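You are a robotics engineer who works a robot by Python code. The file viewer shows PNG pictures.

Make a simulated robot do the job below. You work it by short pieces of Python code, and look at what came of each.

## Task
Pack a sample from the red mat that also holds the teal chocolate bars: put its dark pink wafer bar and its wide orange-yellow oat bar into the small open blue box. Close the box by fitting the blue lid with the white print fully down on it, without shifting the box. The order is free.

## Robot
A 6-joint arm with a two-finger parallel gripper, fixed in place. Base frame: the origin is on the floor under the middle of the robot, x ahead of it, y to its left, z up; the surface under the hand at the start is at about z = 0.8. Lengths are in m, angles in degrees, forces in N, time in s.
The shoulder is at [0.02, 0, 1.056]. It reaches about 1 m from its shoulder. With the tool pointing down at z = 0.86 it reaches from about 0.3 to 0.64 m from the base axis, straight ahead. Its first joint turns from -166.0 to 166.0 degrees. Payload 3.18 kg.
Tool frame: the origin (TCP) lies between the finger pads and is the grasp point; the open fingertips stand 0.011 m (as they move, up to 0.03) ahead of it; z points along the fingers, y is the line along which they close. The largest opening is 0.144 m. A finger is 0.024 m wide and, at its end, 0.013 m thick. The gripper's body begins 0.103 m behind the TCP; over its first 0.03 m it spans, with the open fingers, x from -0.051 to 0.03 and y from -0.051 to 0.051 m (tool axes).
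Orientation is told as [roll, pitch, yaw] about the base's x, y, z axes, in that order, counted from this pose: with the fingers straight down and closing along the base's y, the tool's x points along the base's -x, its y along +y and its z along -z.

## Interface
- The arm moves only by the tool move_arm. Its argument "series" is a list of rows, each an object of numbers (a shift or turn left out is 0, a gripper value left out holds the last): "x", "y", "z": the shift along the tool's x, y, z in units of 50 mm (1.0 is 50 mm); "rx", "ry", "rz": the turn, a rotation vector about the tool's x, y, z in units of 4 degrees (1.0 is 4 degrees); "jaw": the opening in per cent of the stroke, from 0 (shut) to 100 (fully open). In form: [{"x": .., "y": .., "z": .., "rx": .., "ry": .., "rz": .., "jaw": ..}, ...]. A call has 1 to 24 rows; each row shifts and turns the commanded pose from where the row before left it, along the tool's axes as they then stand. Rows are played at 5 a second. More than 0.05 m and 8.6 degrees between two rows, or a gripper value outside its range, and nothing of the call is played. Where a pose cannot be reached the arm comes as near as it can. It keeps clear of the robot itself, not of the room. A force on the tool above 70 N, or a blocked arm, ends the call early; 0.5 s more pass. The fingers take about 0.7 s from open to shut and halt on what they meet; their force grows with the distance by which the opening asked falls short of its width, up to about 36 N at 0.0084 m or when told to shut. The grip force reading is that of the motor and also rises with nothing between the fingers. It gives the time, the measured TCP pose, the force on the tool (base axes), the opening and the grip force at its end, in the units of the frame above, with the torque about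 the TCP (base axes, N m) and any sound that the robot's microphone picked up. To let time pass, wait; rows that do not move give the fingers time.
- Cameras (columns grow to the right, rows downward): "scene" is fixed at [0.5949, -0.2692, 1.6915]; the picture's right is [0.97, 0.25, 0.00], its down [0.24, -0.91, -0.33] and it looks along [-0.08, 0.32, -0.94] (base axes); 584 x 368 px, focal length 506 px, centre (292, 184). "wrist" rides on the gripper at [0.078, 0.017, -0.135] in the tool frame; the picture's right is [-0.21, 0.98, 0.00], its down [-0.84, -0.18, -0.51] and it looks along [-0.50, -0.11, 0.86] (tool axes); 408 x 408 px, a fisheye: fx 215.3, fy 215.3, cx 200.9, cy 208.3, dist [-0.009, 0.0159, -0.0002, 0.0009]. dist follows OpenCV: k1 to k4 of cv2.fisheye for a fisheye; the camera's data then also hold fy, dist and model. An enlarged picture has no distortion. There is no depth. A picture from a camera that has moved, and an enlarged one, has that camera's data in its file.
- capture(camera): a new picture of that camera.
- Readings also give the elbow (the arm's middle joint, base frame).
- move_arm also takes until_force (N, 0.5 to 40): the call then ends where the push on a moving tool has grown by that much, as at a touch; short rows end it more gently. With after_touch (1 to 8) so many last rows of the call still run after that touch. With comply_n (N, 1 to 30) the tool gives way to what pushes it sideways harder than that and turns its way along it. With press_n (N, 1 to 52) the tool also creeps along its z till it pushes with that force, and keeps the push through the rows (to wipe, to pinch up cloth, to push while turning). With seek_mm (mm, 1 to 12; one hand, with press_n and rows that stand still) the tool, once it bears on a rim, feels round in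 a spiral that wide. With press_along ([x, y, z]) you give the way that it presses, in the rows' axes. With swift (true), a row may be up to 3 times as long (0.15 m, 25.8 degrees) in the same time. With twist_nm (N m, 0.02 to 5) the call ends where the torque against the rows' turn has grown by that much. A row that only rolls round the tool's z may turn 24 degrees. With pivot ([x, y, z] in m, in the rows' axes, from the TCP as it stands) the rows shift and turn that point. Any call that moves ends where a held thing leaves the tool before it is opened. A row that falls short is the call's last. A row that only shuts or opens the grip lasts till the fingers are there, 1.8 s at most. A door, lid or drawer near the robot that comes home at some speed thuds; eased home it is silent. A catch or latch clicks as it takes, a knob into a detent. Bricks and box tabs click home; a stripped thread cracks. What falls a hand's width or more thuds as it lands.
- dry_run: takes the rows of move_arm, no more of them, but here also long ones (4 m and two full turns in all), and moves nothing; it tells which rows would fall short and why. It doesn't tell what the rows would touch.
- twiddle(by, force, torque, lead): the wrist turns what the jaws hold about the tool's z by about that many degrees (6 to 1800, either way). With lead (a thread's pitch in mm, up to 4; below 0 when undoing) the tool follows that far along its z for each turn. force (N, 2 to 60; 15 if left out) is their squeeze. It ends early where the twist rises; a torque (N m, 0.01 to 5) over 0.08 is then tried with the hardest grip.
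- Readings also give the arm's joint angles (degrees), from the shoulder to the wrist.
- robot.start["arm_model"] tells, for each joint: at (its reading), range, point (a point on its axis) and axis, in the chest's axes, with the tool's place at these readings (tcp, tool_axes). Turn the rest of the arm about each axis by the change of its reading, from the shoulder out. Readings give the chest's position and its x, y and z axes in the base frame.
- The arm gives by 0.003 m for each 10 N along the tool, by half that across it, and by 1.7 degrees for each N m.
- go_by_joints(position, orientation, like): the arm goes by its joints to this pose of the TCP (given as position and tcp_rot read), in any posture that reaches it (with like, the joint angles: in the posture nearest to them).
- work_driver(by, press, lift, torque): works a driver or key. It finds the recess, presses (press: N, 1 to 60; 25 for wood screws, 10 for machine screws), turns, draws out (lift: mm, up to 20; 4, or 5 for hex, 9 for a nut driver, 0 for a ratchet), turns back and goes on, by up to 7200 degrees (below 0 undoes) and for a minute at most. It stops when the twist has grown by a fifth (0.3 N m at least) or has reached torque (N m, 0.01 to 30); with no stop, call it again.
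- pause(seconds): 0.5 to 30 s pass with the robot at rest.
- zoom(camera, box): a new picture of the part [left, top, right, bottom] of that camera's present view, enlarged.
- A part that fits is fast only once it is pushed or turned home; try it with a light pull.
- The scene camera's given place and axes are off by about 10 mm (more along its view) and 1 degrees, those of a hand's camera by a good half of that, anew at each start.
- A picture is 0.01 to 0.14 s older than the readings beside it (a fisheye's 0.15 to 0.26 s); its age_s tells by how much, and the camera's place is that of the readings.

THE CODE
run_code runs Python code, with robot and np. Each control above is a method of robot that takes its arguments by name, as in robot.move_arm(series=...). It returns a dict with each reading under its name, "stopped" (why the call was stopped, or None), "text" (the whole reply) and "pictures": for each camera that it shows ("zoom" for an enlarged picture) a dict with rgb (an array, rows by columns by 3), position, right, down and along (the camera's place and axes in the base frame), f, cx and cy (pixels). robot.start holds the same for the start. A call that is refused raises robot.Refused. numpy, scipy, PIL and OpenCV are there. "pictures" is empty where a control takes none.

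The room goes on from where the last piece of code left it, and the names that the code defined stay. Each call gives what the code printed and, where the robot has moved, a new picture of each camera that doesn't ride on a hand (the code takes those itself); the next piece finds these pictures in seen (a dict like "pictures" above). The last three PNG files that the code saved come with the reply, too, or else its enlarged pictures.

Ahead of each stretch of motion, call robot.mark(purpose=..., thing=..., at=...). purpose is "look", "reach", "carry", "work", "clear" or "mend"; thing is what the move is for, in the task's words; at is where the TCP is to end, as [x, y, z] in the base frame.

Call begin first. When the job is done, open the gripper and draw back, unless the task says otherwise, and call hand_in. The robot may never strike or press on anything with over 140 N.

Request:
begin()

```text
The code runs in /workdir/runs/start0.
clock: 0.0
position: [0.4393, 0.0053, 0.9562]
tcp_rot: [0.1, 0.0, 0.1]
force: [0.1, -0.6, 0.2]
moment: [-0.01, 0.02, 0.0]
opening: 0.1437
finger_force: 0.0
joint angles: [-0.6, 16.1, 0.0, 116.8, 0.0, 47.1, 0.6]
elbow: [0.1661, 0.0015, 1.425]
chest position: [-0.0002, -0.0007, 1.0568]
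chest axes: [[1.0, 0.0, 0.0], [0.0, 1.0, 0.0], [0.0, 0.0, 1.0]]
at 0 s; pictures: scene
```

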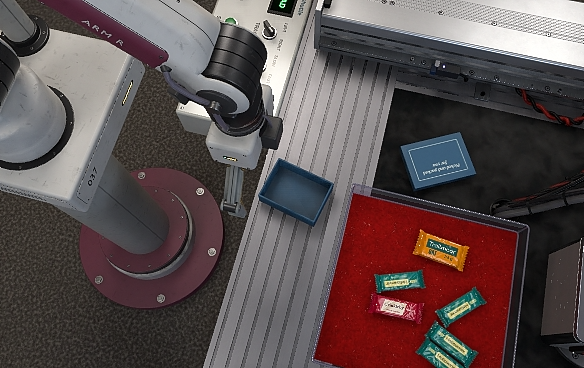

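```python
from PIL import Image
print({k:v for k,v in robot.start.items() if k not in('pictures',)})
def sv(p,name,s=1):
    im=Image.fromarray(np.array(p['rgb']).astype(np.uint8))
    if s!=1: im=im.resize((int(im.width*s),int(im.height*s)),Image.LANCZOS)
    im.save(name)
r=robot.capture(camera='wrist'); w0=r['pictures']['wrist']; print({k:v for k,v in w0.items() if k!='rgb'})
r=robot.capture(camera='scene'); s0=r['pictures']['scene']; print({k:v for k,v in s0.items() if k!='rgb'})
sv(w0,'w0.png',2); sv(s0,'s0.png',2)
```

```text
{'stopped': None, 'text': 'clock: 0.0\nposition: [0.4393, 0.0053, 0.9562]\ntcp_rot: [0.1, 0.0, 0.1]\nforce: [0.1, -0.6, 0.2]\nmoment: [-0.01, 0.02, 0.0]\nopening: 0.1437\nfinger_force: 0.0\njoint angles: [-0.6, 16.1, 0.0, 116.8, 0.0, 47.1, 0.6]\nelbow: [0.1661, 0.0015, 1.425]\nchest position: [-0.0002, -0.0007, 1.0568]\nchest axes: [[1.0, 0.0, 0.0], [0.0, 1.0, 0.0], [0.0, 0.0, 1.0]]', 'clock': 0.0, 'position': [0.4393, 0.0053, 0.9562], 'tcp_rot': [0.1, 0.0, 0.1], 'force': [0.1, -0.6, 0.2], 'moment': [-0.01, 0.02, 0.0], 'opening': 0.1437, 'finger_force': 0.0, 'joint angles': [-0.6, 16.1, 0.0, 116.8, 0.0, 47.1, 0.6], 'elbow': [0.1661, 0.0015, 1.425], 'chest position': [-0.0002, -0.0007, 1.0568], 'chest axes': [[1.0, 0.0, 0.0], [0.0, 1.0, 0.0], [0.0, 0.0, 1.0]], 'arm_model': {'at': [-0.56, 16.14, 0.0, 116.76, 0.0, 47.11, 0.56], 'range': [[-164.0, 164.0], [-84.0, 118.0], [0.0, 0.0], [2.0, 147.0], [-164.0, 164.0], [-115.0, 55.0], [-172.0, 172.0]], 'point': [[0.02, 0.0, -0.1684], [0.02, 0.0, 0.0], [0.0528, 0.0003, 0.1134], [0.1661, 0.0014, 0.3673], [0.2711, 0.0024, 0.3221], [0.4387, 0.0041, 0.1663], [0.4387, 0.0041, 0.0963]], 'axis': [[0.0, 0.0, -1.0], [-0.0098, 1.0, 0.0], [0.0, 0.0, 0.0], [-0.0098, 1.0, 0.0], [0.7325, 0.0071, -0.6807], [-0.0098, 1.0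, 0.0], [-0.0001, 0.0, -1.0]], 'slides': [False, False, False, False, False, False, False], 'tcp': [0.4387, 0.0041, -0.0997], 'tool_axes': [[-1.0, -0.0001, 0.0001], [-0.0001, 1.0, 0.0], [-0.0001, 0.0, -1.0]]}}
{'position': array([0.3611, 0.0207, 1.0923]), 'right': array([ 2.066e-01,  9.784e-01, -4.000e-04]), 'down': array([ 0.8433, -0.1778,  0.5071]), 'along': array([ 0.4962, -0.1051, -0.8619]), 'f': 215.3, 'cx': 200.9, 'cy': 208.3, 'fy': 215.3, 'dist': array([-0.009 ,  0.0159, -0.0002,  0.0009]), 'model': 'fisheye', 'age_s': 0.214}
{'position': array([ 0.5949, -0.2692,  1.6915]), 'right': array([0.9684, 0.2496, 0.    ]), 'down': array([ 0.2353, -0.9131, -0.3329]), 'along': array([-0.0831,  0.3224, -0.943 ]), 'f': 505.5, 'cx': 292.0, 'cy': 184.0, 'age_s': 0.081}
at 0 s; pictures: w0.png, s0.png
```

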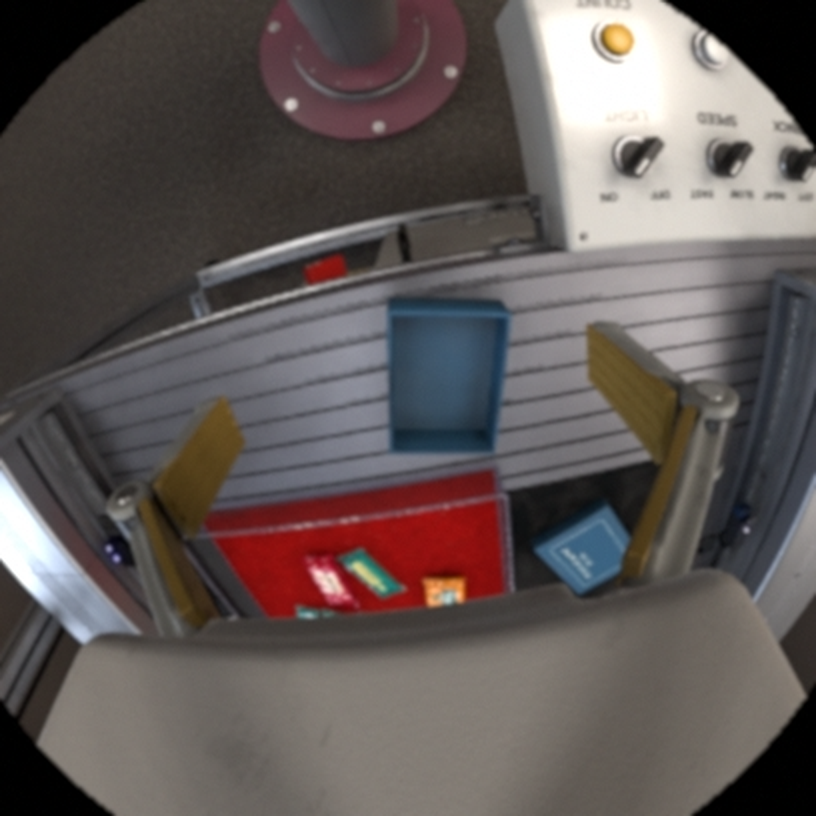

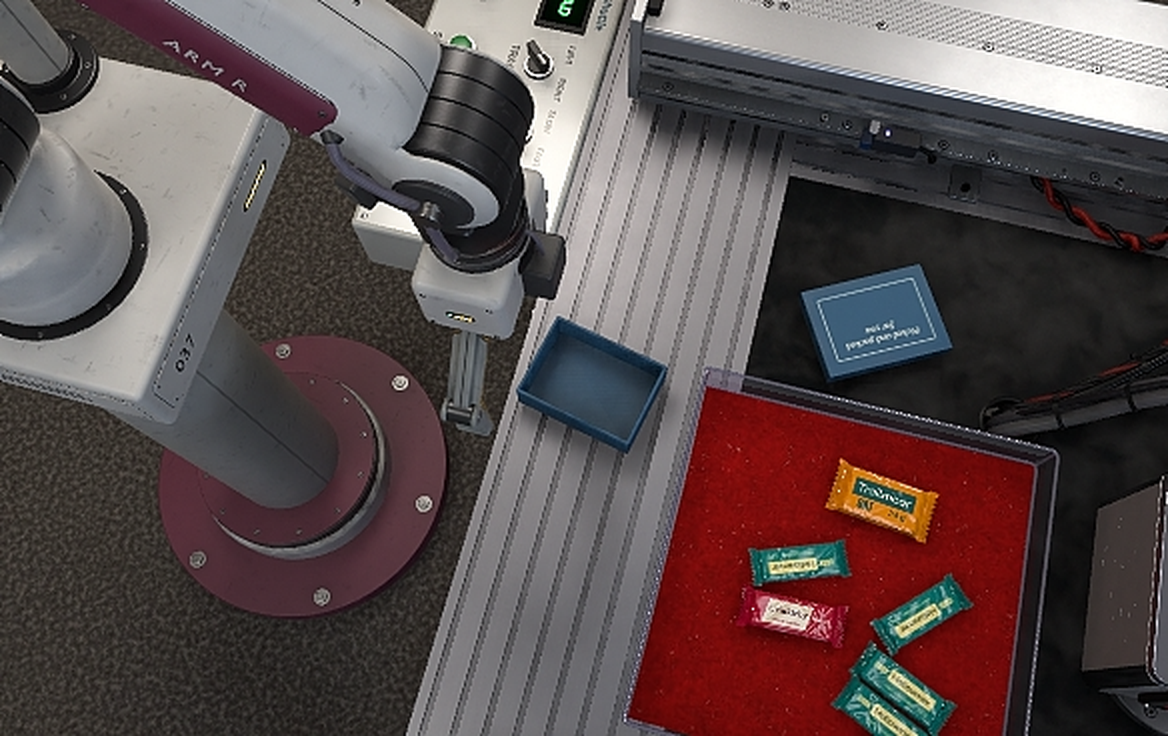

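```python
def Z(cam,box,name=None):
    p=robot.zoom(camera=cam,box=box)['pictures']['zoom']
    print({k:(v if k!='rgb' else v.shape) for k,v in p.items()})
    if name: sv(p,name,max(1,round(800/p['rgb'].shape[1],1)))
    return p
zb=Z('scene',[246,142,346,242],'zb.png')
zl=Z('scene',[388,112,488,212],'zl.png')
zm=Z('scene',[350,210,500,360],'zm.png')
```

```text
{'position': array([ 0.5949, -0.2692,  1.6915]), 'right': array([0.9684, 0.2496, 0.    ]), 'down': array([ 0.2353, -0.9131, -0.3329]), 'along': array([-0.0831,  0.3224, -0.943 ]), 'f': 1860.4, 'cx': 277.3, 'cy': 154.6, 'age_s': 0.081, 'rgb': (368, 584, 3)}
{'position': array([ 0.5949, -0.2692,  1.6915]), 'right': array([0.9684, 0.2496, 0.    ]), 'down': array([ 0.2353, -0.9131, -0.3329]), 'along': array([-0.0831,  0.3224, -0.943 ]), 'f': 1860.4, 'cx': -245.3, 'cy': 265.0, 'age_s': 0.081, 'rgb': (368, 584, 3)}
{'position': array([ 0.5949, -0.2692,  1.6915]), 'right': array([0.9684, 0.2496, 0.    ]), 'down': array([ 0.2353, -0.9131, -0.3329]), 'along': array([-0.0831,  0.3224, -0.943 ]), 'f': 1240.2, 'cx': -34.3, 'cy': -63.8, 'age_s': 0.081, 'rgb': (368, 584, 3)}
at 0 s; pictures: zb.png, zl.png, zm.png
```

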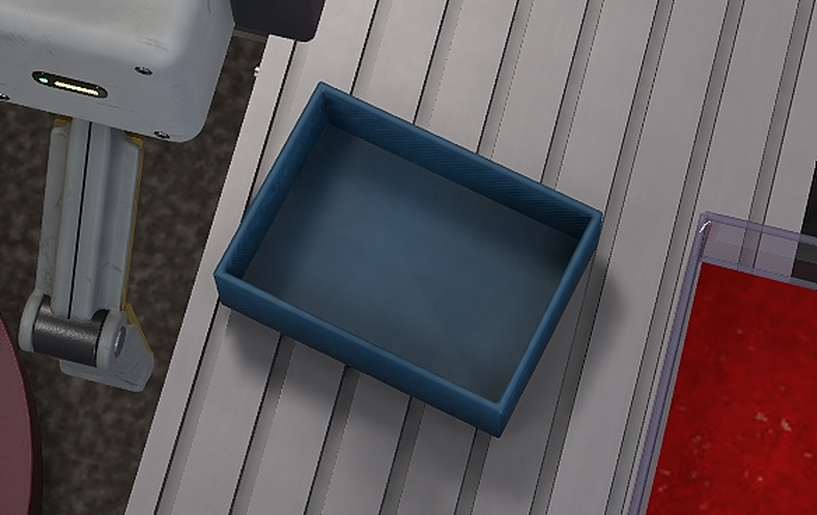

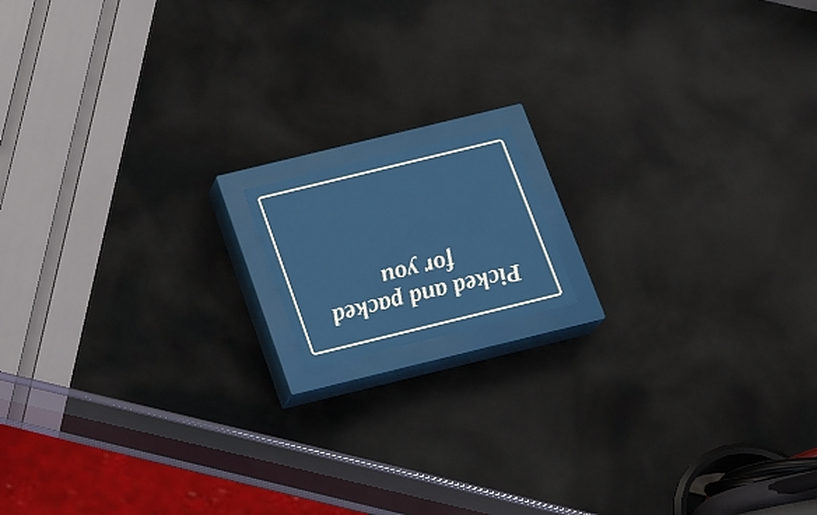

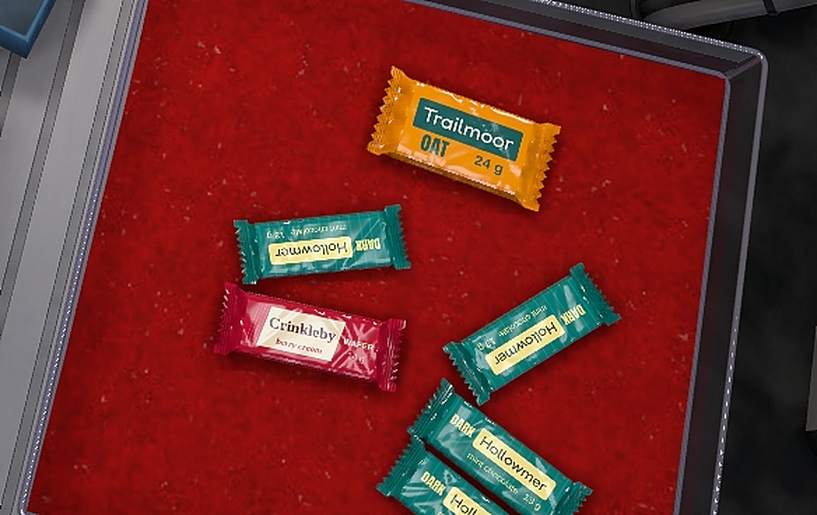

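```python
wb=Z('wrist',[175,138,275,238],'wb.png')
wl=Z('wrist',[245,225,335,315],'wl.png')
wm=Z('wrist',[135,215,265,345],'wm.png')
```

```text
{'position': array([0.3611, 0.0207, 1.0923]), 'right': array([ 2.066e-01,  9.784e-01, -4.000e-04]), 'down': array([ 0.8433, -0.1778,  0.5071]), 'along': array([ 0.4962, -0.1051, -0.8619]), 'f': 818.0, 'cx': 102.5, 'cy': 289.5, 'age_s': 0.214, 'rgb': (408, 408, 3)}
{'position': array([0.3611, 0.0207, 1.0923]), 'right': array([ 2.066e-01,  9.784e-01, -4.000e-04]), 'down': array([ 0.8433, -0.1778,  0.5071]), 'along': array([ 0.4962, -0.1051, -0.8619]), 'f': 691.8, 'cx': -144.4, 'cy': -43.1, 'age_s': 0.214, 'rgb': (408, 408, 3)}
{'position': array([0.3611, 0.0207, 1.0923]), 'right': array([ 2.066e-01,  9.784e-01, -4.000e-04]), 'down': array([ 0.8433, -0.1778,  0.5071]), 'along': array([ 0.4962, -0.1051, -0.8619]), 'f': 554.7, 'cx': 206.8, 'cy': -17.6, 'age_s': 0.214, 'rgb': (408, 408, 3)}
at 0 s; pictures: wb.png, wl.png, wm.png
```

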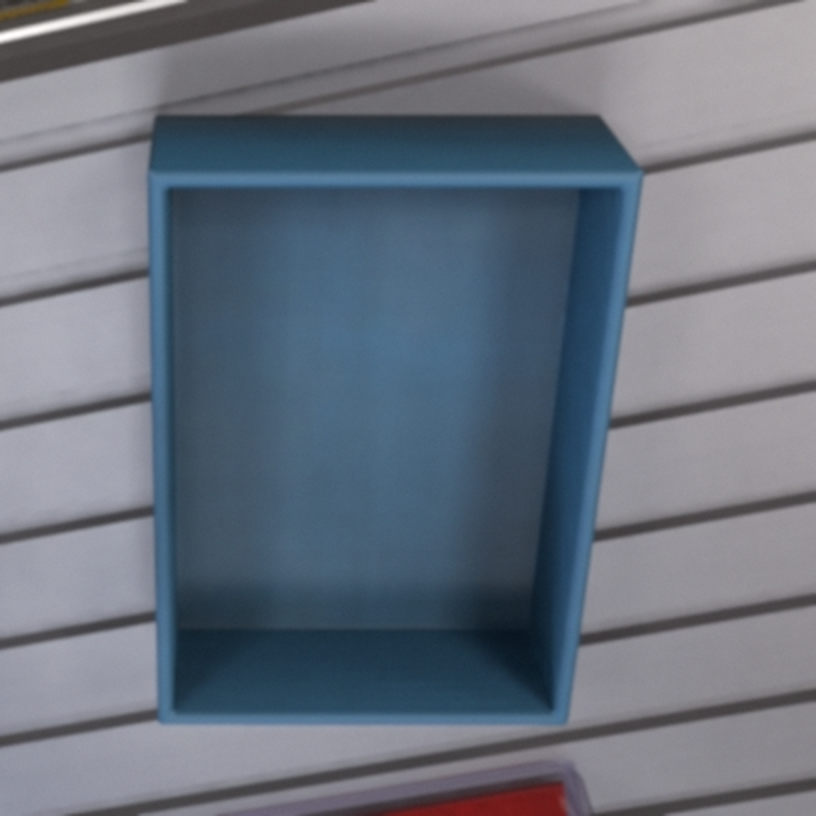

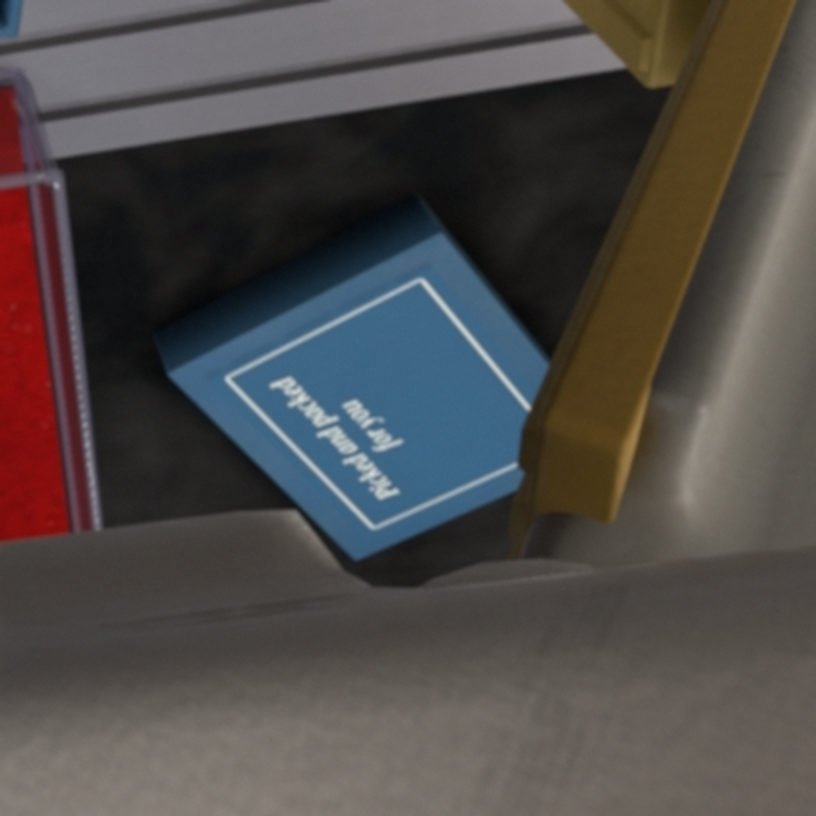

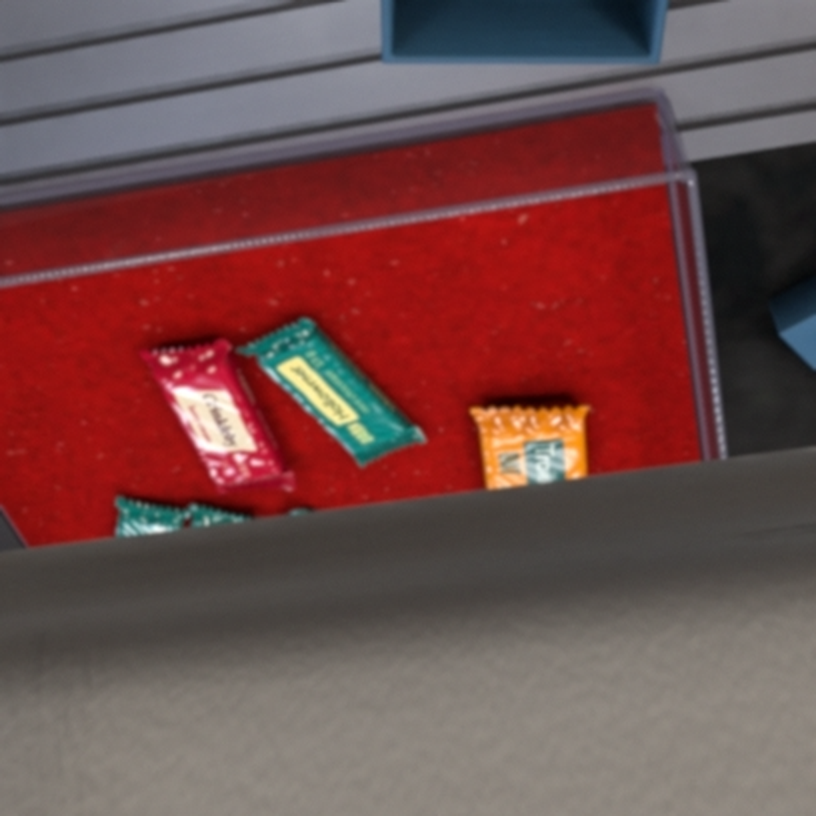

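```python
def ray(p,u,v,s=1):
    u=(u+0.0)/s; v=(v+0.0)/s
    d=np.array(p['along'])+np.array(p['right'])*(u-p['cx'])/p['f']+np.array(p['down'])*(v-p['cy'])/p['f']
    return np.array(p['position']),d/np.linalg.norm(d)
def tri(*rays):
    A=np.zeros((3,3));b=np.zeros(3)
    for o,d in rays:
        M=np.eye(3)-np.outer(d,d);A+=M;b+=M@o
    x=np.linalg.solve(A,b)
    return x,[np.linalg.norm(np.cross(x-o,d)) for o,d in rays]
def onz(r,z):
    o,d=r; return o+d*(z-o[2])/d[2]
np.set_printoptions(precision=4,suppress=True)
S=1.399
pairs={'A':(zb,(321,83),wb,(642,171)),'B':(zb,(603,214),wb,(568,723)),'C':(zb,(501,411),wb,(160,723)),'D':(zb,(214,273),wb,(149,171)),'Db':(zb,(219,303),wb,(156,116)),
'lidA':(zl,(217,177),wl,(445,234)),'lidD':(zl,(290,395),wl,(168,374)),'lidC':(zl,(606,318),wl,(357,560)),'lidDb':(zl,(283,408),wl,(156,332)),
'prA':(zl,(259,199),wl,(421,279)),'prD':(zl,(313,354),wl,(227,379)),'prC':(zl,(561,293),wl,(374,527)),
'oat1':(zm,(392,66),wm,(592,406)),'oat2':(zm,(367,151),wm,(470,407)),
'waf1':(zm,(226,283),wm,(231,342)),'waf2':(zm,(213,352),wm,(141,351)),'waf3':(zm,(406,320),wm,(295,487)),
'teal1':(zm,(234,220),wm,(310,317)),'teal2':(zm,(400,205),wm,(426,441)),'teal3':(zm,(411,267),wm,(362,466)),
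'matcorner':(zb,(702,262),wm,(657,102)),'traytop':(zb,(703,214),wm,(693,172))}
for k,(a,pa,b,pb) in pairs.items():
    print(k,*tri(ray(a,*pa,S),ray(b,*pb,2)))
for z in (0.825,0.83,0.835):
    P=[onz(ray(wb,*pairs[k][3],2),z) for k in 'ABCD']; print(z,P,[np.linalg.norm(P[i]-P[i-1]) for i in range(4)])
    P=[onz(ray(zb,*pairs[k][1],S),z) for k in 'ABCD']; print(z,P,[np.linalg.norm(P[i]-P[i-1]) for i in range(4)])
```

```text
A [0.4743 0.0893 0.7684] [np.float64(0.0030698753177142452), np.float64(0.0030698753177141993)]
B [0.5912 0.0583 0.7884] [np.float64(0.0018662242631943364), np.float64(0.0018662242631943867)]
C [ 0.5703 -0.0287  0.7949] [np.float64(0.005538142302342493), np.float64(0.0055381423023424005)]
D [ 0.4535 -0.0028  0.785 ] [np.float64(0.008100695468896862), np.float64(0.008100695468896966)]
Db [ 0.4529 -0.0024  0.7477] [np.float64(0.00799515341981563), np.float64(0.007995153419815654)]
lidA [0.7028 0.1775 0.7736] [np.float64(0.002438267358699477), np.float64(0.0024382673586994946)]
lidD [0.7443 0.0927 0.7778] [np.float64(6.885610408798912e-05), np.float64(6.885610408792622e-05)]
lidC [0.8536 0.1533 0.7795] [np.float64(0.0016004224698377405), np.float64(0.0016004224698377338)]
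lidDb [0.7457 0.0941 0.759 ] [np.float64(0.0001521254012269195), np.float64(0.00015212540122684087)]
prA [0.7199 0.1712 0.7747] [np.float64(0.0018578337016759152), np.float64(0.001857833701675871)]
prD [0.7498 0.111  0.7783] [np.float64(0.00045288486058047046), np.float64(0.00045288486058035906)]
prC [0.8358 0.159  0.7794] [np.float64(0.0014259697203890189), np.float64(0.0014259697203891299)]
oat1 [0.7657 0.0132 0.784 ] [np.float64(0.0012114278445788215), np.float64(0.0012114278445787305)]
oat2 [ 0.7604 -0.0365  0.7813] [np.float64(0.0027273954694047656), np.float64(0.0027273954694045865)]
waf1 [ 0.7007 -0.1236  0.7822] [np.float64(0.0036268401017516714), np.float64(0.00362684010175163)]
waf2 [ 0.7001 -0.1604  0.7817] [np.float64(0.005222426353244258), np.float64(0.005222426353244122)]
waf3 [ 0.7928 -0.1203  0.786 ] [np.float64(0.004349882205868602), np.float64(0.004349882205868555)]
teal1 [ 0.6989 -0.09    0.7771] [np.float64(0.003950193714782102), np.float64(0.003950193714782013)]
teal2 [ 0.7826 -0.06    0.7784] [np.float64(0.0029196416817885364), np.float64(0.002919641681788453)]
teal3 [ 0.793  -0.091   0.7792] [np.float64(0.003334431451484521), np.float64(0.0033344314514844606)]
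matcorner [0.6315 0.0592 0.7592] [np.float64(0.0021654608930158784), np.float64(0.0021654608930158706)]
traytop [0.6266 0.0623 0.8043] [np.float64(0.001064763832025834), np.float64(0.0010647638320258588)]
0.825 [array([0.4533, 0.0749, 0.825 ]), array([0.5626, 0.0522, 0.825 ]), array([ 0.5458, -0.0276,  0.825 ]), array([ 0.4365, -0.0048,  0.825 ])] [np.float64(0.08148797270508663), np.float64(0.11164514663742134), np.float64(0.08155689944197345), np.float64(0.11165859507188072)]
0.825 [array([0.4826, 0.0703, 0.825 ]), array([0.5919, 0.0468, 0.825 ]), array([ 0.5739, -0.032 ,  0.825 ]), array([ 0.4648, -0.0086,  0.825 ])] [np.float64(0.08079791148764415), np.float64(0.11180600933087738), np.float64(0.08087433373234856), np.float64(0.11163160444681432)]
0.83 [array([0.4516, 0.0739, 0.83  ]), array([0.5589, 0.0516, 0.83  ]), array([ 0.5424, -0.0267,  0.83  ]), array([ 0.4351, -0.0043,  0.83  ])] [np.float64(0.07996369338026271), np.float64(0.10955676005610028), np.float64(0.0800313308029541), np.float64(0.10956995692987026)]
0.83 [array([0.4832, 0.0683, 0.83  ]), array([0.5919, 0.045 , 0.83  ]), array([ 0.574 , -0.0334,  0.83  ]), array([ 0.4655, -0.0101,  0.83  ])] [np.float64(0.08033168003070454), np.float64(0.11116085059267256), np.float64(0.08040766129303892), np.float64(0.11098745208416673)]
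0.835 [array([0.4499, 0.0729, 0.835 ]), array([0.5551, 0.051 , 0.835 ]), array([ 0.5389, -0.0258,  0.835 ]), array([ 0.4337, -0.0038,  0.835 ])] [np.float64(0.0784394140554388), np.float64(0.10746837347477926), np.float64(0.07850576216393478), np.float64(0.10748131878785978)]
0.835 [array([0.4838, 0.0663, 0.835 ]), array([0.5919, 0.0432, 0.835 ]), array([ 0.5742, -0.0348,  0.835 ]), array([ 0.4663, -0.0116,  0.835 ])] [np.float64(0.07986544857376489), np.float64(0.11051569185446787), np.float64(0.07994098885372934), np.float64(0.11034329972151932)]
at 0 s; pictures: none, as the robot has not moved
```

```python
from PIL import ImageDraw
def proj(p,X):
    d=np.array(X)-p['position']; z=d@p['along']
    return np.stack([p['cx']+p['f']*(d@p['right'])/z,p['cy']+p['f']*(d@p['down'])/z],-1)
def show(p,name,pts=(),s=2,lines=(),gain=1):
    a=np.clip(np.array(p['rgb']).astype(float)*gain,0,255).astype(np.uint8)
    im=Image.fromarray(a); im=im.resize((im.width*s,im.height*s),Image.LANCZOS); d=ImageDraw.Draw(im)
    for X in pts:
        u,v=proj(p,X)*s; d.ellipse([u-3,v-3,u+3,v+3],outline=(0,255,0))
    for L in lines:
        q=[tuple(proj(p,X)*s) for X in L]; d.line(q,fill=(0,255,0))
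    im.save(name)
def Z(cam,box):
    return robot.zoom(camera=cam,box=box)['pictures']['zoom']
zf=Z('scene',[205,160,267,222])
T=np.array([0.4393,0.0053,0.9562])
tips=[T+[sx*0.012,sy*0.0719,-0.011] for sx in(-1,1) for sy in(-1,1)]
show(zf,'a.png',tips)
wf1=Z('wrist',[45,185,140,280]); show(wf1,'b.png',tips)
wf2=Z('wrist',[280,150,375,245]); show(wf2,'c.png',tips)
```

```text
at 0 s; pictures: a.png, b.png, c.png
```

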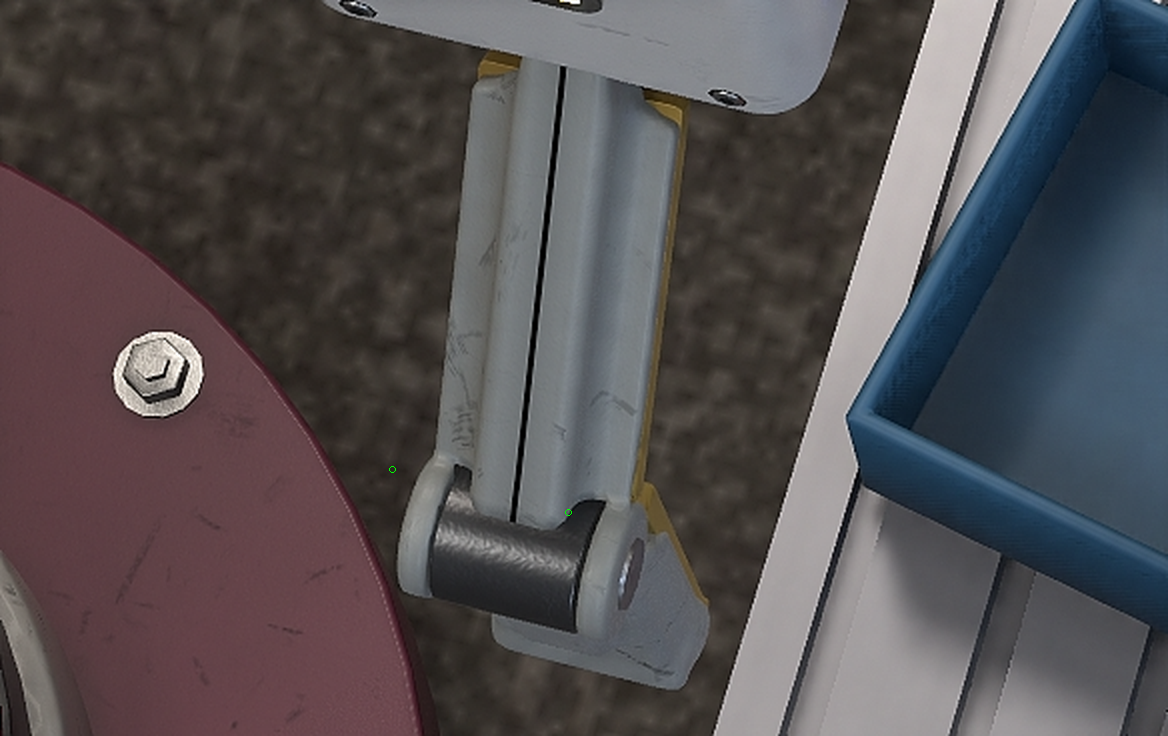

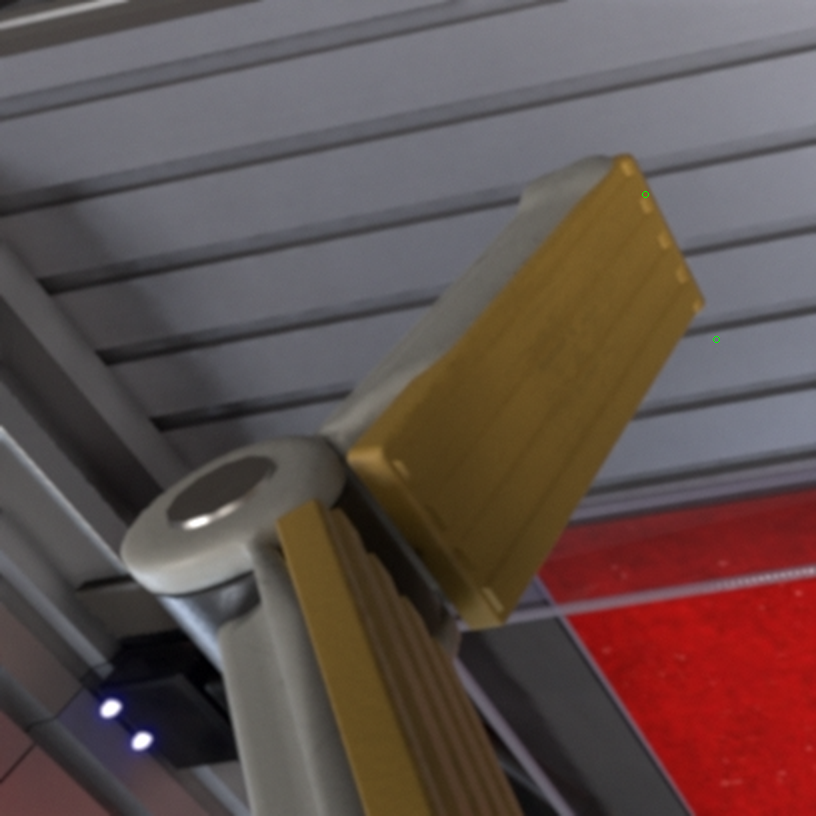

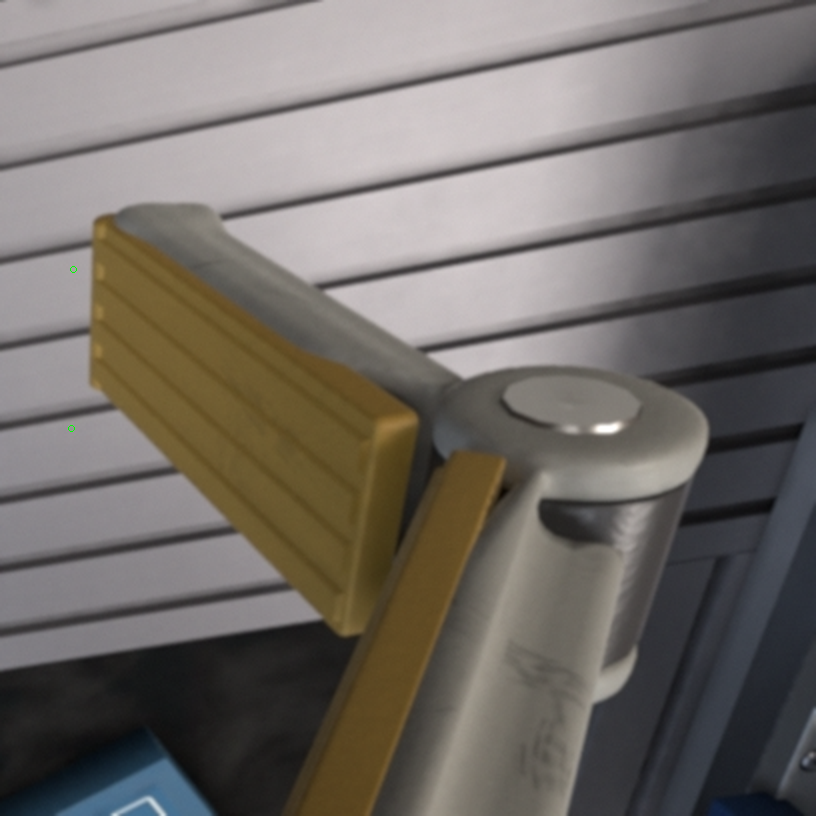

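```python
zo=Z('scene',[410,220,472,282]); show(zo,'a.png')
zw=Z('scene',[366,264,428,326]); show(zw,'b.png')
zb2=Z('scene',[258,154,334,230]); show(zb2,'c.png',gain=1.3)
```

```text
at 0 s; pictures: a.png, b.png, c.png
```

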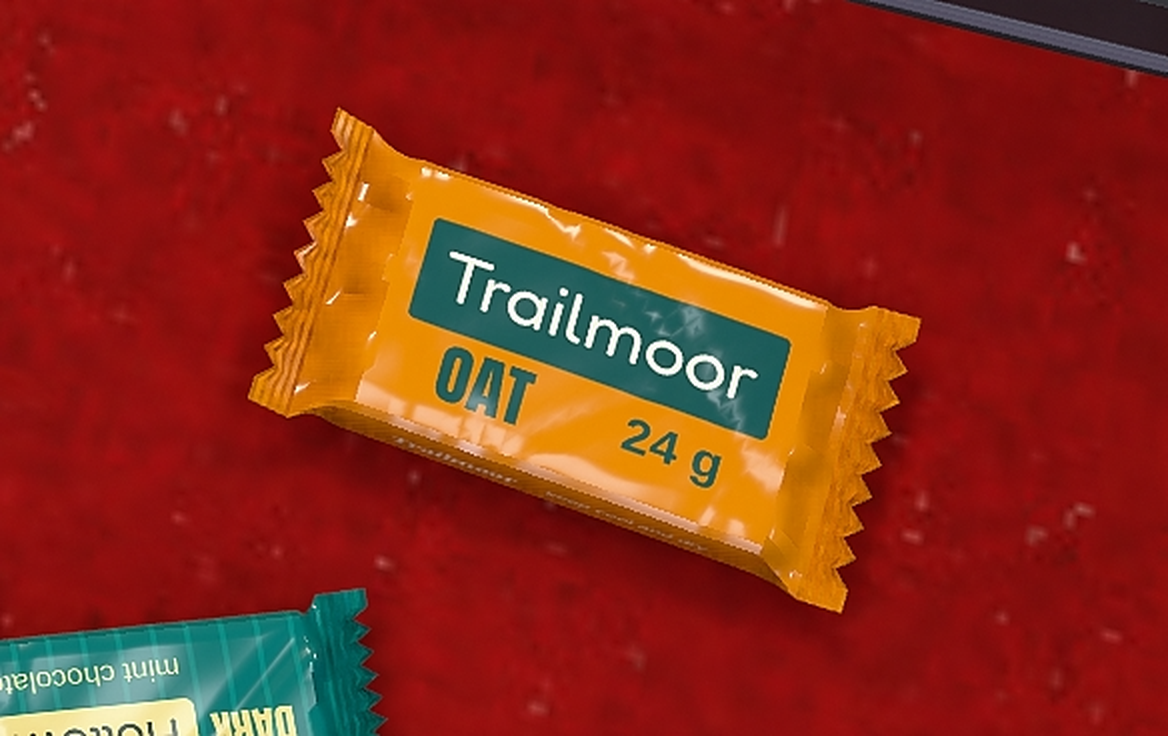

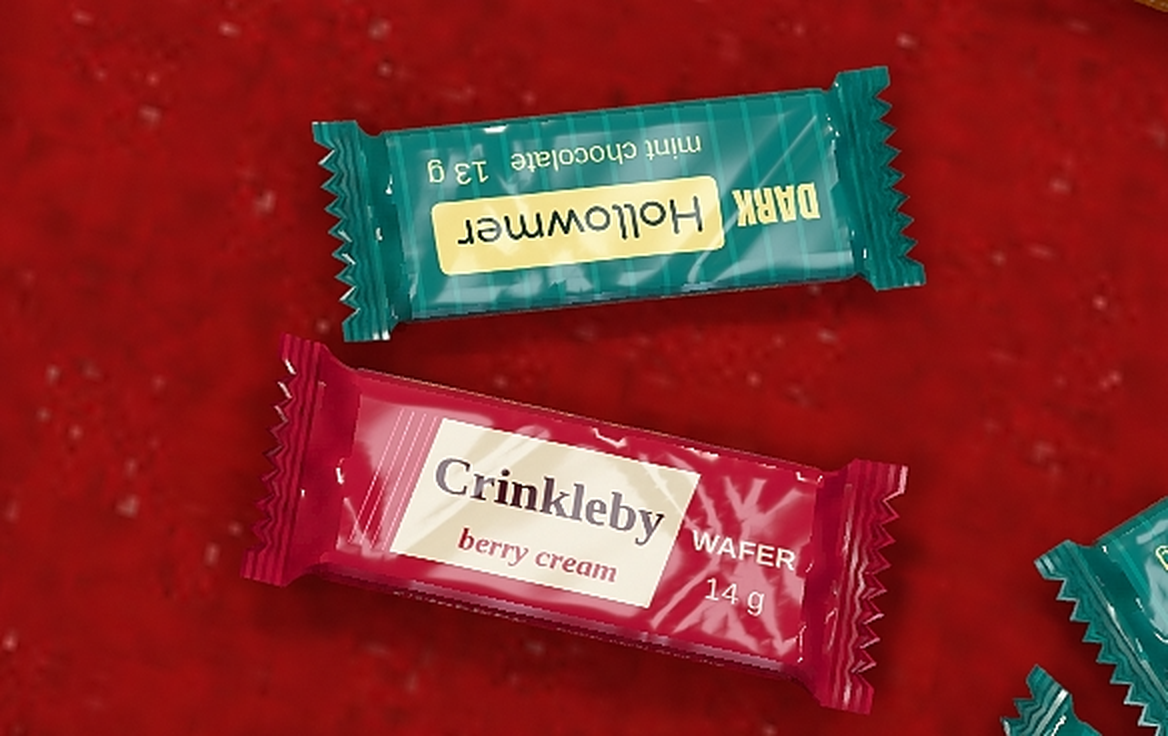

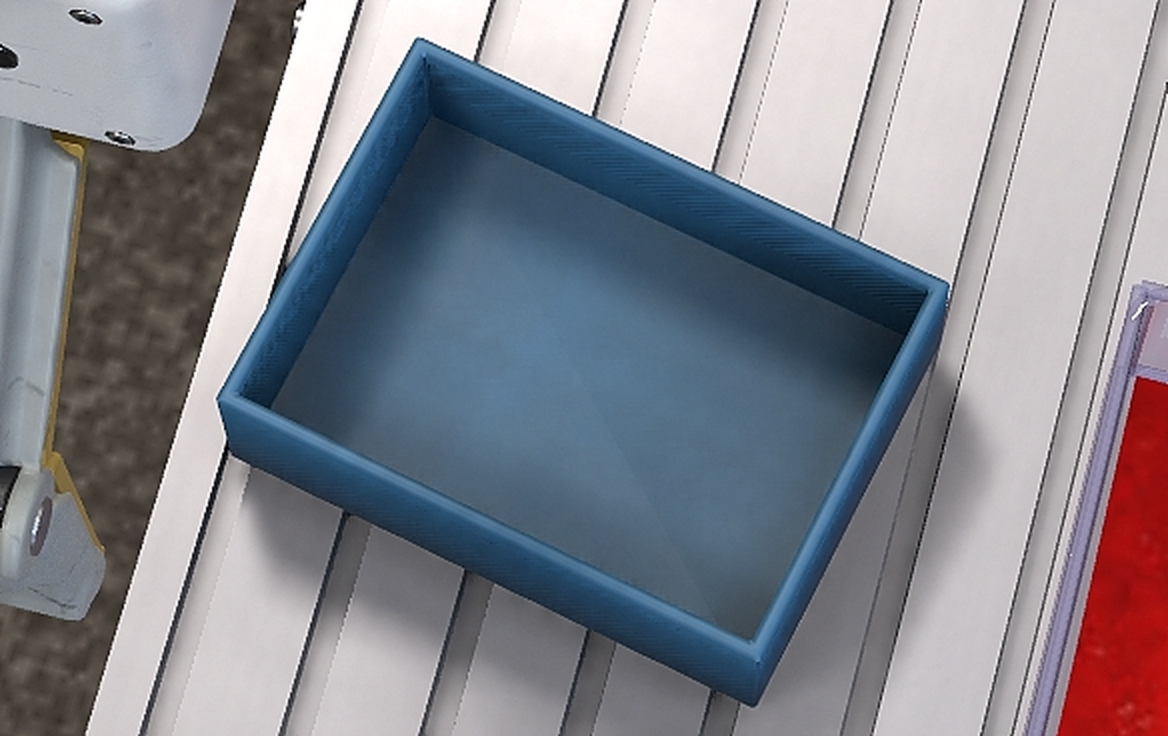

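```python
from scipy.optimize import least_squares
from scipy.spatial.transform import Rotation as Rot
R0=np.diag([-1.,1,-1])
def toolR(rpy): return Rot.from_euler('xyz',rpy,degrees=True).as_matrix()@R0
def rpyof(R): return Rot.from_matrix(R@R0.T).as_euler('xyz',degrees=True)
def camR(p):
    R=np.stack([p['right'],p['down'],p['along']],1); u,_,vt=np.linalg.svd(R); return u@vt
def isscene(p): return p['position'][2]>1.6
PAR={}  # name:(init,sigma)
def par(n,v,s=None): PAR[n]=(np.atleast_1d(np.array(v,float)),None if s is None else np.ones(np.size(v))*s)
par('s_t',[0,0,0],np.array([.008,.008,.015]));par('s_r',[0,0,0],np.radians(.8))
par('w_t',[0,0,0],np.array([.004,.004,.007]));par('w_r',[0,0,0],np.radians(.5))
par('box',[0.51,0.025,-0.205,0.111,0.081,0.83,0.003]);par('ztab',0.8,0.01);par('zfloor',0.803)
par('lid',[0.76,0.15,0.5,0.118,0.088,0.82,0.8,0.09,0.06])
par('tip',[0.012,0.011],0.0006)
def vkey(p): return 'v'+','.join('%.4f'%x for x in p['position'])
def fixed(p,V,view=True):
    k='s' if isscene(p) else 'w'
    R=camR(p); o=np.array(p['position'])+R@V[k+'_t']; R=R@Rot.from_rotvec(V[k+'_r']).as_matrix()
    if view and k=='w' and vkey(p) in V:
        e=V[vkey(p)]; o=o+e[:3]; R=Rot.from_rotvec(e[3:]).as_matrix()@R
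    q=dict(p); q.update(position=o,right=R[:,0],down=R[:,1],along=R[:,2]); return q
def rect(c,yaw,a,b,z): return np.array([c[0]+a*np.cos(yaw)-b*np.sin(yaw),c[1]+a*np.sin(yaw)+b*np.cos(yaw),z])
SG={'A':(-1,1),'B':(1,1),'C':(1,-1),'D':(-1,-1)}
def point(n,V):
    if callable(n): return n(V)
    if n.startswith('box'):
        b=V['box'];sx,sy=SG[n[3]];k=n[4:]
        t=b[6] if k in('i','f') else 0
        z={'':b[5],'i':b[5],'b':V['ztab'][0],'f':V['zfloor'][0]}[k]
        return rect(b,b[2],sx*(b[3]/2-t),sy*(b[4]/2-t),z)
    if n.startswith('lid'):
        b=V['lid'];sx,sy=SG[n[3]];k=n[4:]
        if k=='p': return rect(b,b[2],sx*b[7]/2,sy*b[8]/2,b[5])
        return rect(b,b[2],sx*b[3]/2,sy*b[4]/2,b[6] if k=='b' else b[5])
    return V[n]
OBS=[]
def ob(p,s,sig,view=True,**kw):
    if not isscene(p) and vkey(p) not in PAR: par(vkey(p),np.zeros(6),np.array([.0006]*3+[np.radians(.08)]*3))
    for n,uv in kw.items():
        if not n.startswith(('box','lid')) and n not in PAR: par(n,onz(ray(p,*uv,s),0.81))
        OBS.append((p,n,np.array(uv)/s,sig/s,view))
def solve(verbose=True):
    names=list(PAR); x0=np.concatenate([VAL[n] if n in VAL else PAR[n][0] for n in names]); idx=np.cumsum([0]+[len(PAR[n][0]) for n in names])
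    un=lambda x:{n:x[idx[i]:idx[i+1]] for i,n in enumerate(names)}
    def f(x):
        V=un(x); r=[]; cache={}
        for p,n,uv,sig,view in OBS:
            if (id(p),view) not in cache: cache[(id(p),view)]=fixed(p,V,view)
            r.append((proj(cache[(id(p),view)],point(n,V))-uv)/sig)
        for n in names:
            if PAR[n][1] is not None: r.append((V[n]-PAR[n][0])/PAR[n][1])
        return np.concatenate(r)
    s=least_squares(f,x0,x_scale='jac',loss='soft_l1',f_scale=2); V=un(s.x)
    C=np.linalg.pinv(s.jac.T@s.jac); E=un(np.sqrt(np.diag(C))); VAL.update(V)
    if verbose:
        for n in names: print(n,V[n],'+-',E[n])
        for i,o in enumerate(OBS):
            e=s.fun[2*i:2*i+2]
            if np.abs(e).max()>2: print('res',i,o[1],'scene' if isscene(o[0]) else 'wrist',e)
        print('cost',s.cost,len(s.fun)-len(s.x))
    return V
VAL={}
ob(zb2,2,2.5,boxA=(417,36),boxB=(951,284),boxD=(216,399),boxDb=(228,455),boxCb=(754,708),boxAi=(427,55),boxBi=(927,291),boxCi=(752,641),boxDi=(241,394),boxAf=(433,115))
ob(wb,2,2,boxA=(642,171),boxB=(568,723),boxC=(160,723),boxD=(149,171),boxDb=(156,116),boxAb=(600,116),boxAi=(622,188),boxBi=(553,709),boxCi=(175,709),boxDi=(168,188),boxCf=(180,629),boxBf=(530,629))
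ob(zl,S,1.5,lidA=(217,177),lidB=(521,103),lidD=(290,395),lidC=(606,318),lidDb=(283,408),lidAp=(259,199),lidDp=(313,354),lidCp=(561,293),lidBp=(502,140))
ob(wl,2,2,lidA=(445,234),lidD=(168,374),lidC=(357,560),lidDb=(156,332),lidAb=(421,195),lidAp=(421,279),lidDp=(227,379),lidCp=(374,527))
ob(zo,2,3,oatA=(338,106),oatD=(247,397),oatB=(921,318),oatC=(842,613),oatAl=(436,217),oatDl=(407,316),oatBl=(792,341),oatCl=(766,441))
ob(zw,2,3,wafA=(286,334),wafD=(242,577),wafB=(908,466),wafC=(870,714),wafAl=(444,418),wafBl=(700,474),wafCl=(647,607),wafDl=(390,551),tealA=(312,122),tealB=(887,66),tealC=(926,285),tealD=(345,341))
ob(wm,2,2.5,oatA=(592,406),oatD=(470,407),wafA=(231,342),wafD=(141,351),wafB=(295,487),tealA=(310,317),tealB=(426,441),tealC=(362,466),oatAl=(563,441),oatDl=(525,441))
# nominal mount in the tool frame
T0=np.array([0.4387,0.0041,0.9563]);
Mpos=np.array([0.078,0.017,-0.135]); 
MR=R0.T@camR(w0); print(MR)
def tool_of(p):
    R=camR(p)@MR.T; return np.array(p['position'])-R@Mpos,R
def tipf(p,sx,sy,op):
    T,R=tool_of(p); return lambda V:T+R@np.array([sx*V['tip'][0],sy*op/2,V['tip'][1]])
for p,sx,sy,uv in[(wf1,1,-1,(629,153)),(wf1,-1,-1,(706,303)),(wf2,1,1,(95,217)),(wf2,-1,1,(90,386))]:
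    OBS.append((p,tipf(p,sx,sy,0.1437),np.array(uv)/2,1.5,False))
OBS.append((zf,lambda V:np.array([0.439,0.0045,0.9563])+np.array([V['tip'][0],-0.0719,-V['tip'][1]]),np.array([708,601])/2,3,False))
V=solve()
```

```text
[[-0.2066 -0.8433 -0.4961]
 [ 0.9784 -0.1778 -0.1051]
 [ 0.0004 -0.5071  0.8619]]
s_t [-0.0037 -0.01    0.0294] +- [0.004  0.0044 0.0066]
s_r [-0.0013 -0.0232 -0.001 ] +- [0.0056 0.0052 0.0036]
w_t [-0.0005  0.0048  0.0045] +- [0.0009 0.0008 0.0007]
w_r [-0.0075 -0.007   0.0014] +- [0.004  0.0044 0.0025]
box [ 0.5028  0.0196 -0.2097  0.1083  0.0787  0.8333  0.003 ] +- [0.0012 0.0008 0.0036 0.001  0.0007 0.0024 0.0001]
ztab [0.8008] +- [0.0028]
zfloor [0.8044] +- [0.0027]
lid [0.7344 0.1432 0.501  0.1135 0.0842 0.8176 0.8025 0.09   0.06  ] +- [0.0036 0.0021 0.0042 0.0013 0.0009 0.003  0.0032 0.0011 0.0007]
tip [0.012 0.011] +- [0.0002 0.0006]
v0.3611,0.0207,1.0923 [-0.      0.0002  0.0001  0.     -0.0001 -0.    ] +- [0.0006 0.0006 0.0006 0.0014 0.0014 0.0014]
oatA [0.7257 0.0078 0.8208] +- [0.0034 0.0014 0.0032]
oatD [ 0.7212 -0.0368  0.8179] +- [0.0033 0.0014 0.0032]
oatB [ 0.5981 -0.2386  1.6233] +- [0.0037 0.0037 0.0015]
oatC [ 0.7127 -0.1339  1.1817] +- [0.0027 0.0016 0.0008]
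oatAl [ 0.7418 -0.0053  0.8223] +- [0.0035 0.0014 0.0032]
oatDl [ 0.7406 -0.0201  0.8209] +- [0.0035 0.0014 0.0032]
oatBl [ 1.4049  0.7019 -1.6727] +- [0.017  0.0148 0.0046]
oatCl [ 0.7091 -0.1168  1.1635] +- [0.0027 0.0016 0.0008]
wafA [ 0.6686 -0.1169  0.8165] +- [0.0027 0.0015 0.0032]
wafD [ 0.6697 -0.1506  0.8144] +- [0.0027 0.0017 0.0032]
wafB [ 0.7544 -0.1134  0.8188] +- [0.0037 0.0017 0.0034]
wafC [ 0.8607 -0.0819  0.2887] +- [0.0054 0.0046 0.0009]
wafAl [ 0.6054 -0.2284  1.5143] +- [0.0033 0.0029 0.0006]
wafBl [ 0.9005  0.0387 -0.2274] +- [0.008  0.007  0.0013]
wafCl [ 0.7466 -0.1222  0.675 ] +- [0.0034 0.0026 0.0004]
wafDl [ 0.7849 -0.0387  0.0098] +- [0.0064 0.0058 0.0008]
tealA [ 0.6663 -0.0864  0.8127] +- [0.0027 0.0014 0.0032]
tealB [ 0.7429 -0.0585  0.8138] +- [0.0036 0.0014 0.0033]
tealC [ 0.7536 -0.0872  0.8132] +- [0.0037 0.0016 0.0034]
tealD [ 1.3048  0.8296 -5.1167] +- [0.0355 0.0328 0.0053]
cost 17.035205469069616 71
at 0 s; pictures: none, as the robot has not moved
```

```python
AM=robot.start['arm_model']; CH=np.array([0,0,1.056])
def fk(q):
    R=np.eye(3);t=np.zeros(3)
    for i in range(7):
        a=np.array(AM['axis'][i]);
        if not a.any(): continue
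        a=a/np.linalg.norm(a);p=np.array(AM['point'][i]);Ri=Rot.from_rotvec(a*np.radians(q[i]-AM['at'][i])).as_matrix()
        t=t+R@(p-Ri@p);R=R@Ri
    return R@np.array(AM['tcp'])+t+CH,R@np.array(AM['tool_axes']).T
def ik(P,R,q0=None):
    q0=np.array(AM['at'] if q0 is None else q0,float)
    def f(q):
        p,r=fk(q); return np.r_[p-P,0.3*Rot.from_matrix(r@R.T).as_rotvec(),q[2]*1e-3]
    return least_squares(f,q0).x
for n in ['oatB','oatC','oatBl','oatCl','wafC','wafAl','wafBl','wafCl','wafDl','tealD']:
    PAR[n]=(PAR[n][0],np.array([.1,.1,.02])); VAL.pop(n)
V=solve(False)
fo=fixed(zo,V);fw=fixed(zw,V)
def P2(p,uv,z): return onz(ray(p,*uv,2),z)
O=[P2(fo,uv,0.815) for uv in[(338,106),(921,318),(842,613),(247,397)]]; print('oat',O,np.mean(O,0),[np.linalg.norm(O[i]-O[i-1]) for i in range(4)]); d=O[1]+O[2]-O[0]-O[3]; print(np.degrees(np.arctan2(d[1],d[0])))
W=[P2(fw,uv,0.813) for uv in[(286,334),(908,466),(870,714),(242,577)]]; print('waf',W,np.mean(W,0),[np.linalg.norm(W[i]-W[i-1]) for i in range(4)]); d=W[1]+W[2]-W[0]-W[3]; print(np.degrees(np.arctan2(d[1],d[0])))
print(toolR([0,-15,0]))
for nm,P,yaw in[('oat',[0.766,-0.018,0.838],-5),('oat up',[0.75,-0.018,0.91],-5),('waf',[0.712,-0.132,0.838],3),('waf up',[0.70,-0.132,0.91],3),('lid',[0.734,0.143,0.83],28.7),('lid up',[0.725,0.14,0.90],28.7),('box',[0.503,0.02,0.85],-12)]:
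    for pit in(-5,-10,-15,-20,-25):
        print(nm,pit,ik(np.array(P),toolR([0,pit,yaw])).round(1))
```

```text
oat [array([0.727 , 0.0095, 0.815 ]), array([ 0.8129, -0.0003,  0.815 ]), array([ 0.8084, -0.0452,  0.815 ]), array([ 0.7221, -0.036 ,  0.815 ])] [ 0.7676 -0.018   0.815 ] [np.float64(0.0457664945795679), np.float64(0.08648166198798823), np.float64(0.04508209269637164), np.float64(0.08684390511445546)]
-6.30231598813947
waf [array([ 0.669 , -0.1167,  0.813 ]), array([ 0.7559, -0.1124,  0.813 ]), array([ 0.7567, -0.1466,  0.813 ]), array([ 0.67  , -0.1507,  0.813 ])] [ 0.7129 -0.1316  0.813 ] [np.float64(0.03399065738140122), np.float64(0.08701049090421578), np.float64(0.034173124762123315), np.float64(0.08679150396372026)]
2.7550393252993786
[[-0.9659  0.      0.2588]
 [ 0.      1.      0.    ]
 [-0.2588  0.     -0.9659]]
oat -5 [ 1.3 72.2  0.  30.5 -0.3 72.3  3.8]
oat -10 [ 1.1 65.  -0.  46.4 -0.8 58.6  4.2]
oat -15 [ 1.  60.5 -0.  57.  -1.4 47.5  4.8]
oat -20 [ 0.9 57.2  0.  65.5 -2.3 37.4  5.7]
oat -25 [ 0.7 54.7  0.  72.6 -3.9 27.8  7.3]
oat up -5 [ 1.3 63.5 -0.  36.8 -0.3 74.7  3.8]
oat up -10 [ 1.2 57.3 -0.  50.2 -0.7 62.5  4.1]
oat up -15 [ 1.  52.9 -0.  60.1 -1.3 52.1  4.6]
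oat up -20 [ 0.9 49.4 -0.  68.3 -2.1 42.3  5.4]
oat up -25 [ 0.8 46.7 -0.  75.4 -3.3 32.9  6.6]
waf -5 [ 11.3  60.8  -0.   54.9   1.4  59.4 -14.9]
waf -10 [ 11.8  56.9   0.   63.7   3.3  49.7 -16.7]
waf -15 [ 12.3  53.9  -0.   71.2   6.   40.6 -19.4]
waf -20 [ 12.8  51.5  -0.   77.8  10.2  31.9 -23.6]
waf -25 [ 13.4  49.6   0.   83.6  17.3  23.6 -30.9]
waf up -5 [ 11.5  54.1  -0.   56.1   1.4  64.9 -15. ]
waf up -10 [ 12.   50.1  -0.   64.7   3.1  55.5 -16.5]
waf up -15 [ 12.5  46.9   0.   72.2   5.5  46.6 -18.8]
waf up -20 [ 13.1  44.2  -0.   78.8   8.8  38.  -22.1]
waf up -25 [ 13.7  42.1  -0.   84.8  14.1  29.8 -27.5]
lid -5 [-10.8  66.9  -0.   43.2   1.7  65.1 -18.6]
lid -10 [-10.2  62.1   0.   54.2   3.9  54.3 -20.5]
lid -15 [ -9.5  58.5  -0.   62.9   6.9  44.7 -23.5]
lid -20 [ -8.9  55.7   0.   70.1  11.4  35.8 -28. ]
lid -25 [ -8.2  53.7  -0.   76.4  18.6  27.6 -35.3]
lid up -5 [-10.7  60.7  -0.   44.4   1.6  70.2 -18.5]
lid up -10 [-10.1  55.7  -0.   55.1   3.7  59.7 -20.2]
lid up -15 [ -9.4  52.    0.   63.7   6.4  50.3 -22.7]
lid up -20 [ -8.8  49.    0.   71.   10.1  41.5 -26.4]
lid up -25 [ -8.1  46.7   0.   77.5  15.7  33.3 -32.1]
box -5 [ -3.1  31.7   0.  113.9  -2.6  29.6  17.3]
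box -10 [ -3.9  29.9   0.  118.4  -7.2  22.3  22.3]
box -15 [ -4.7  28.5  -0.  122.7 -16.7  15.   32.4]
box -20 [ -5.6  27.6  -0.  126.8 -42.9   8.8  59.2]
box -25 [  -6.7   27.2    0.   130.8 -102.9    8.   120. ]
at 0 s; pictures: none, as the robot has not moved
```

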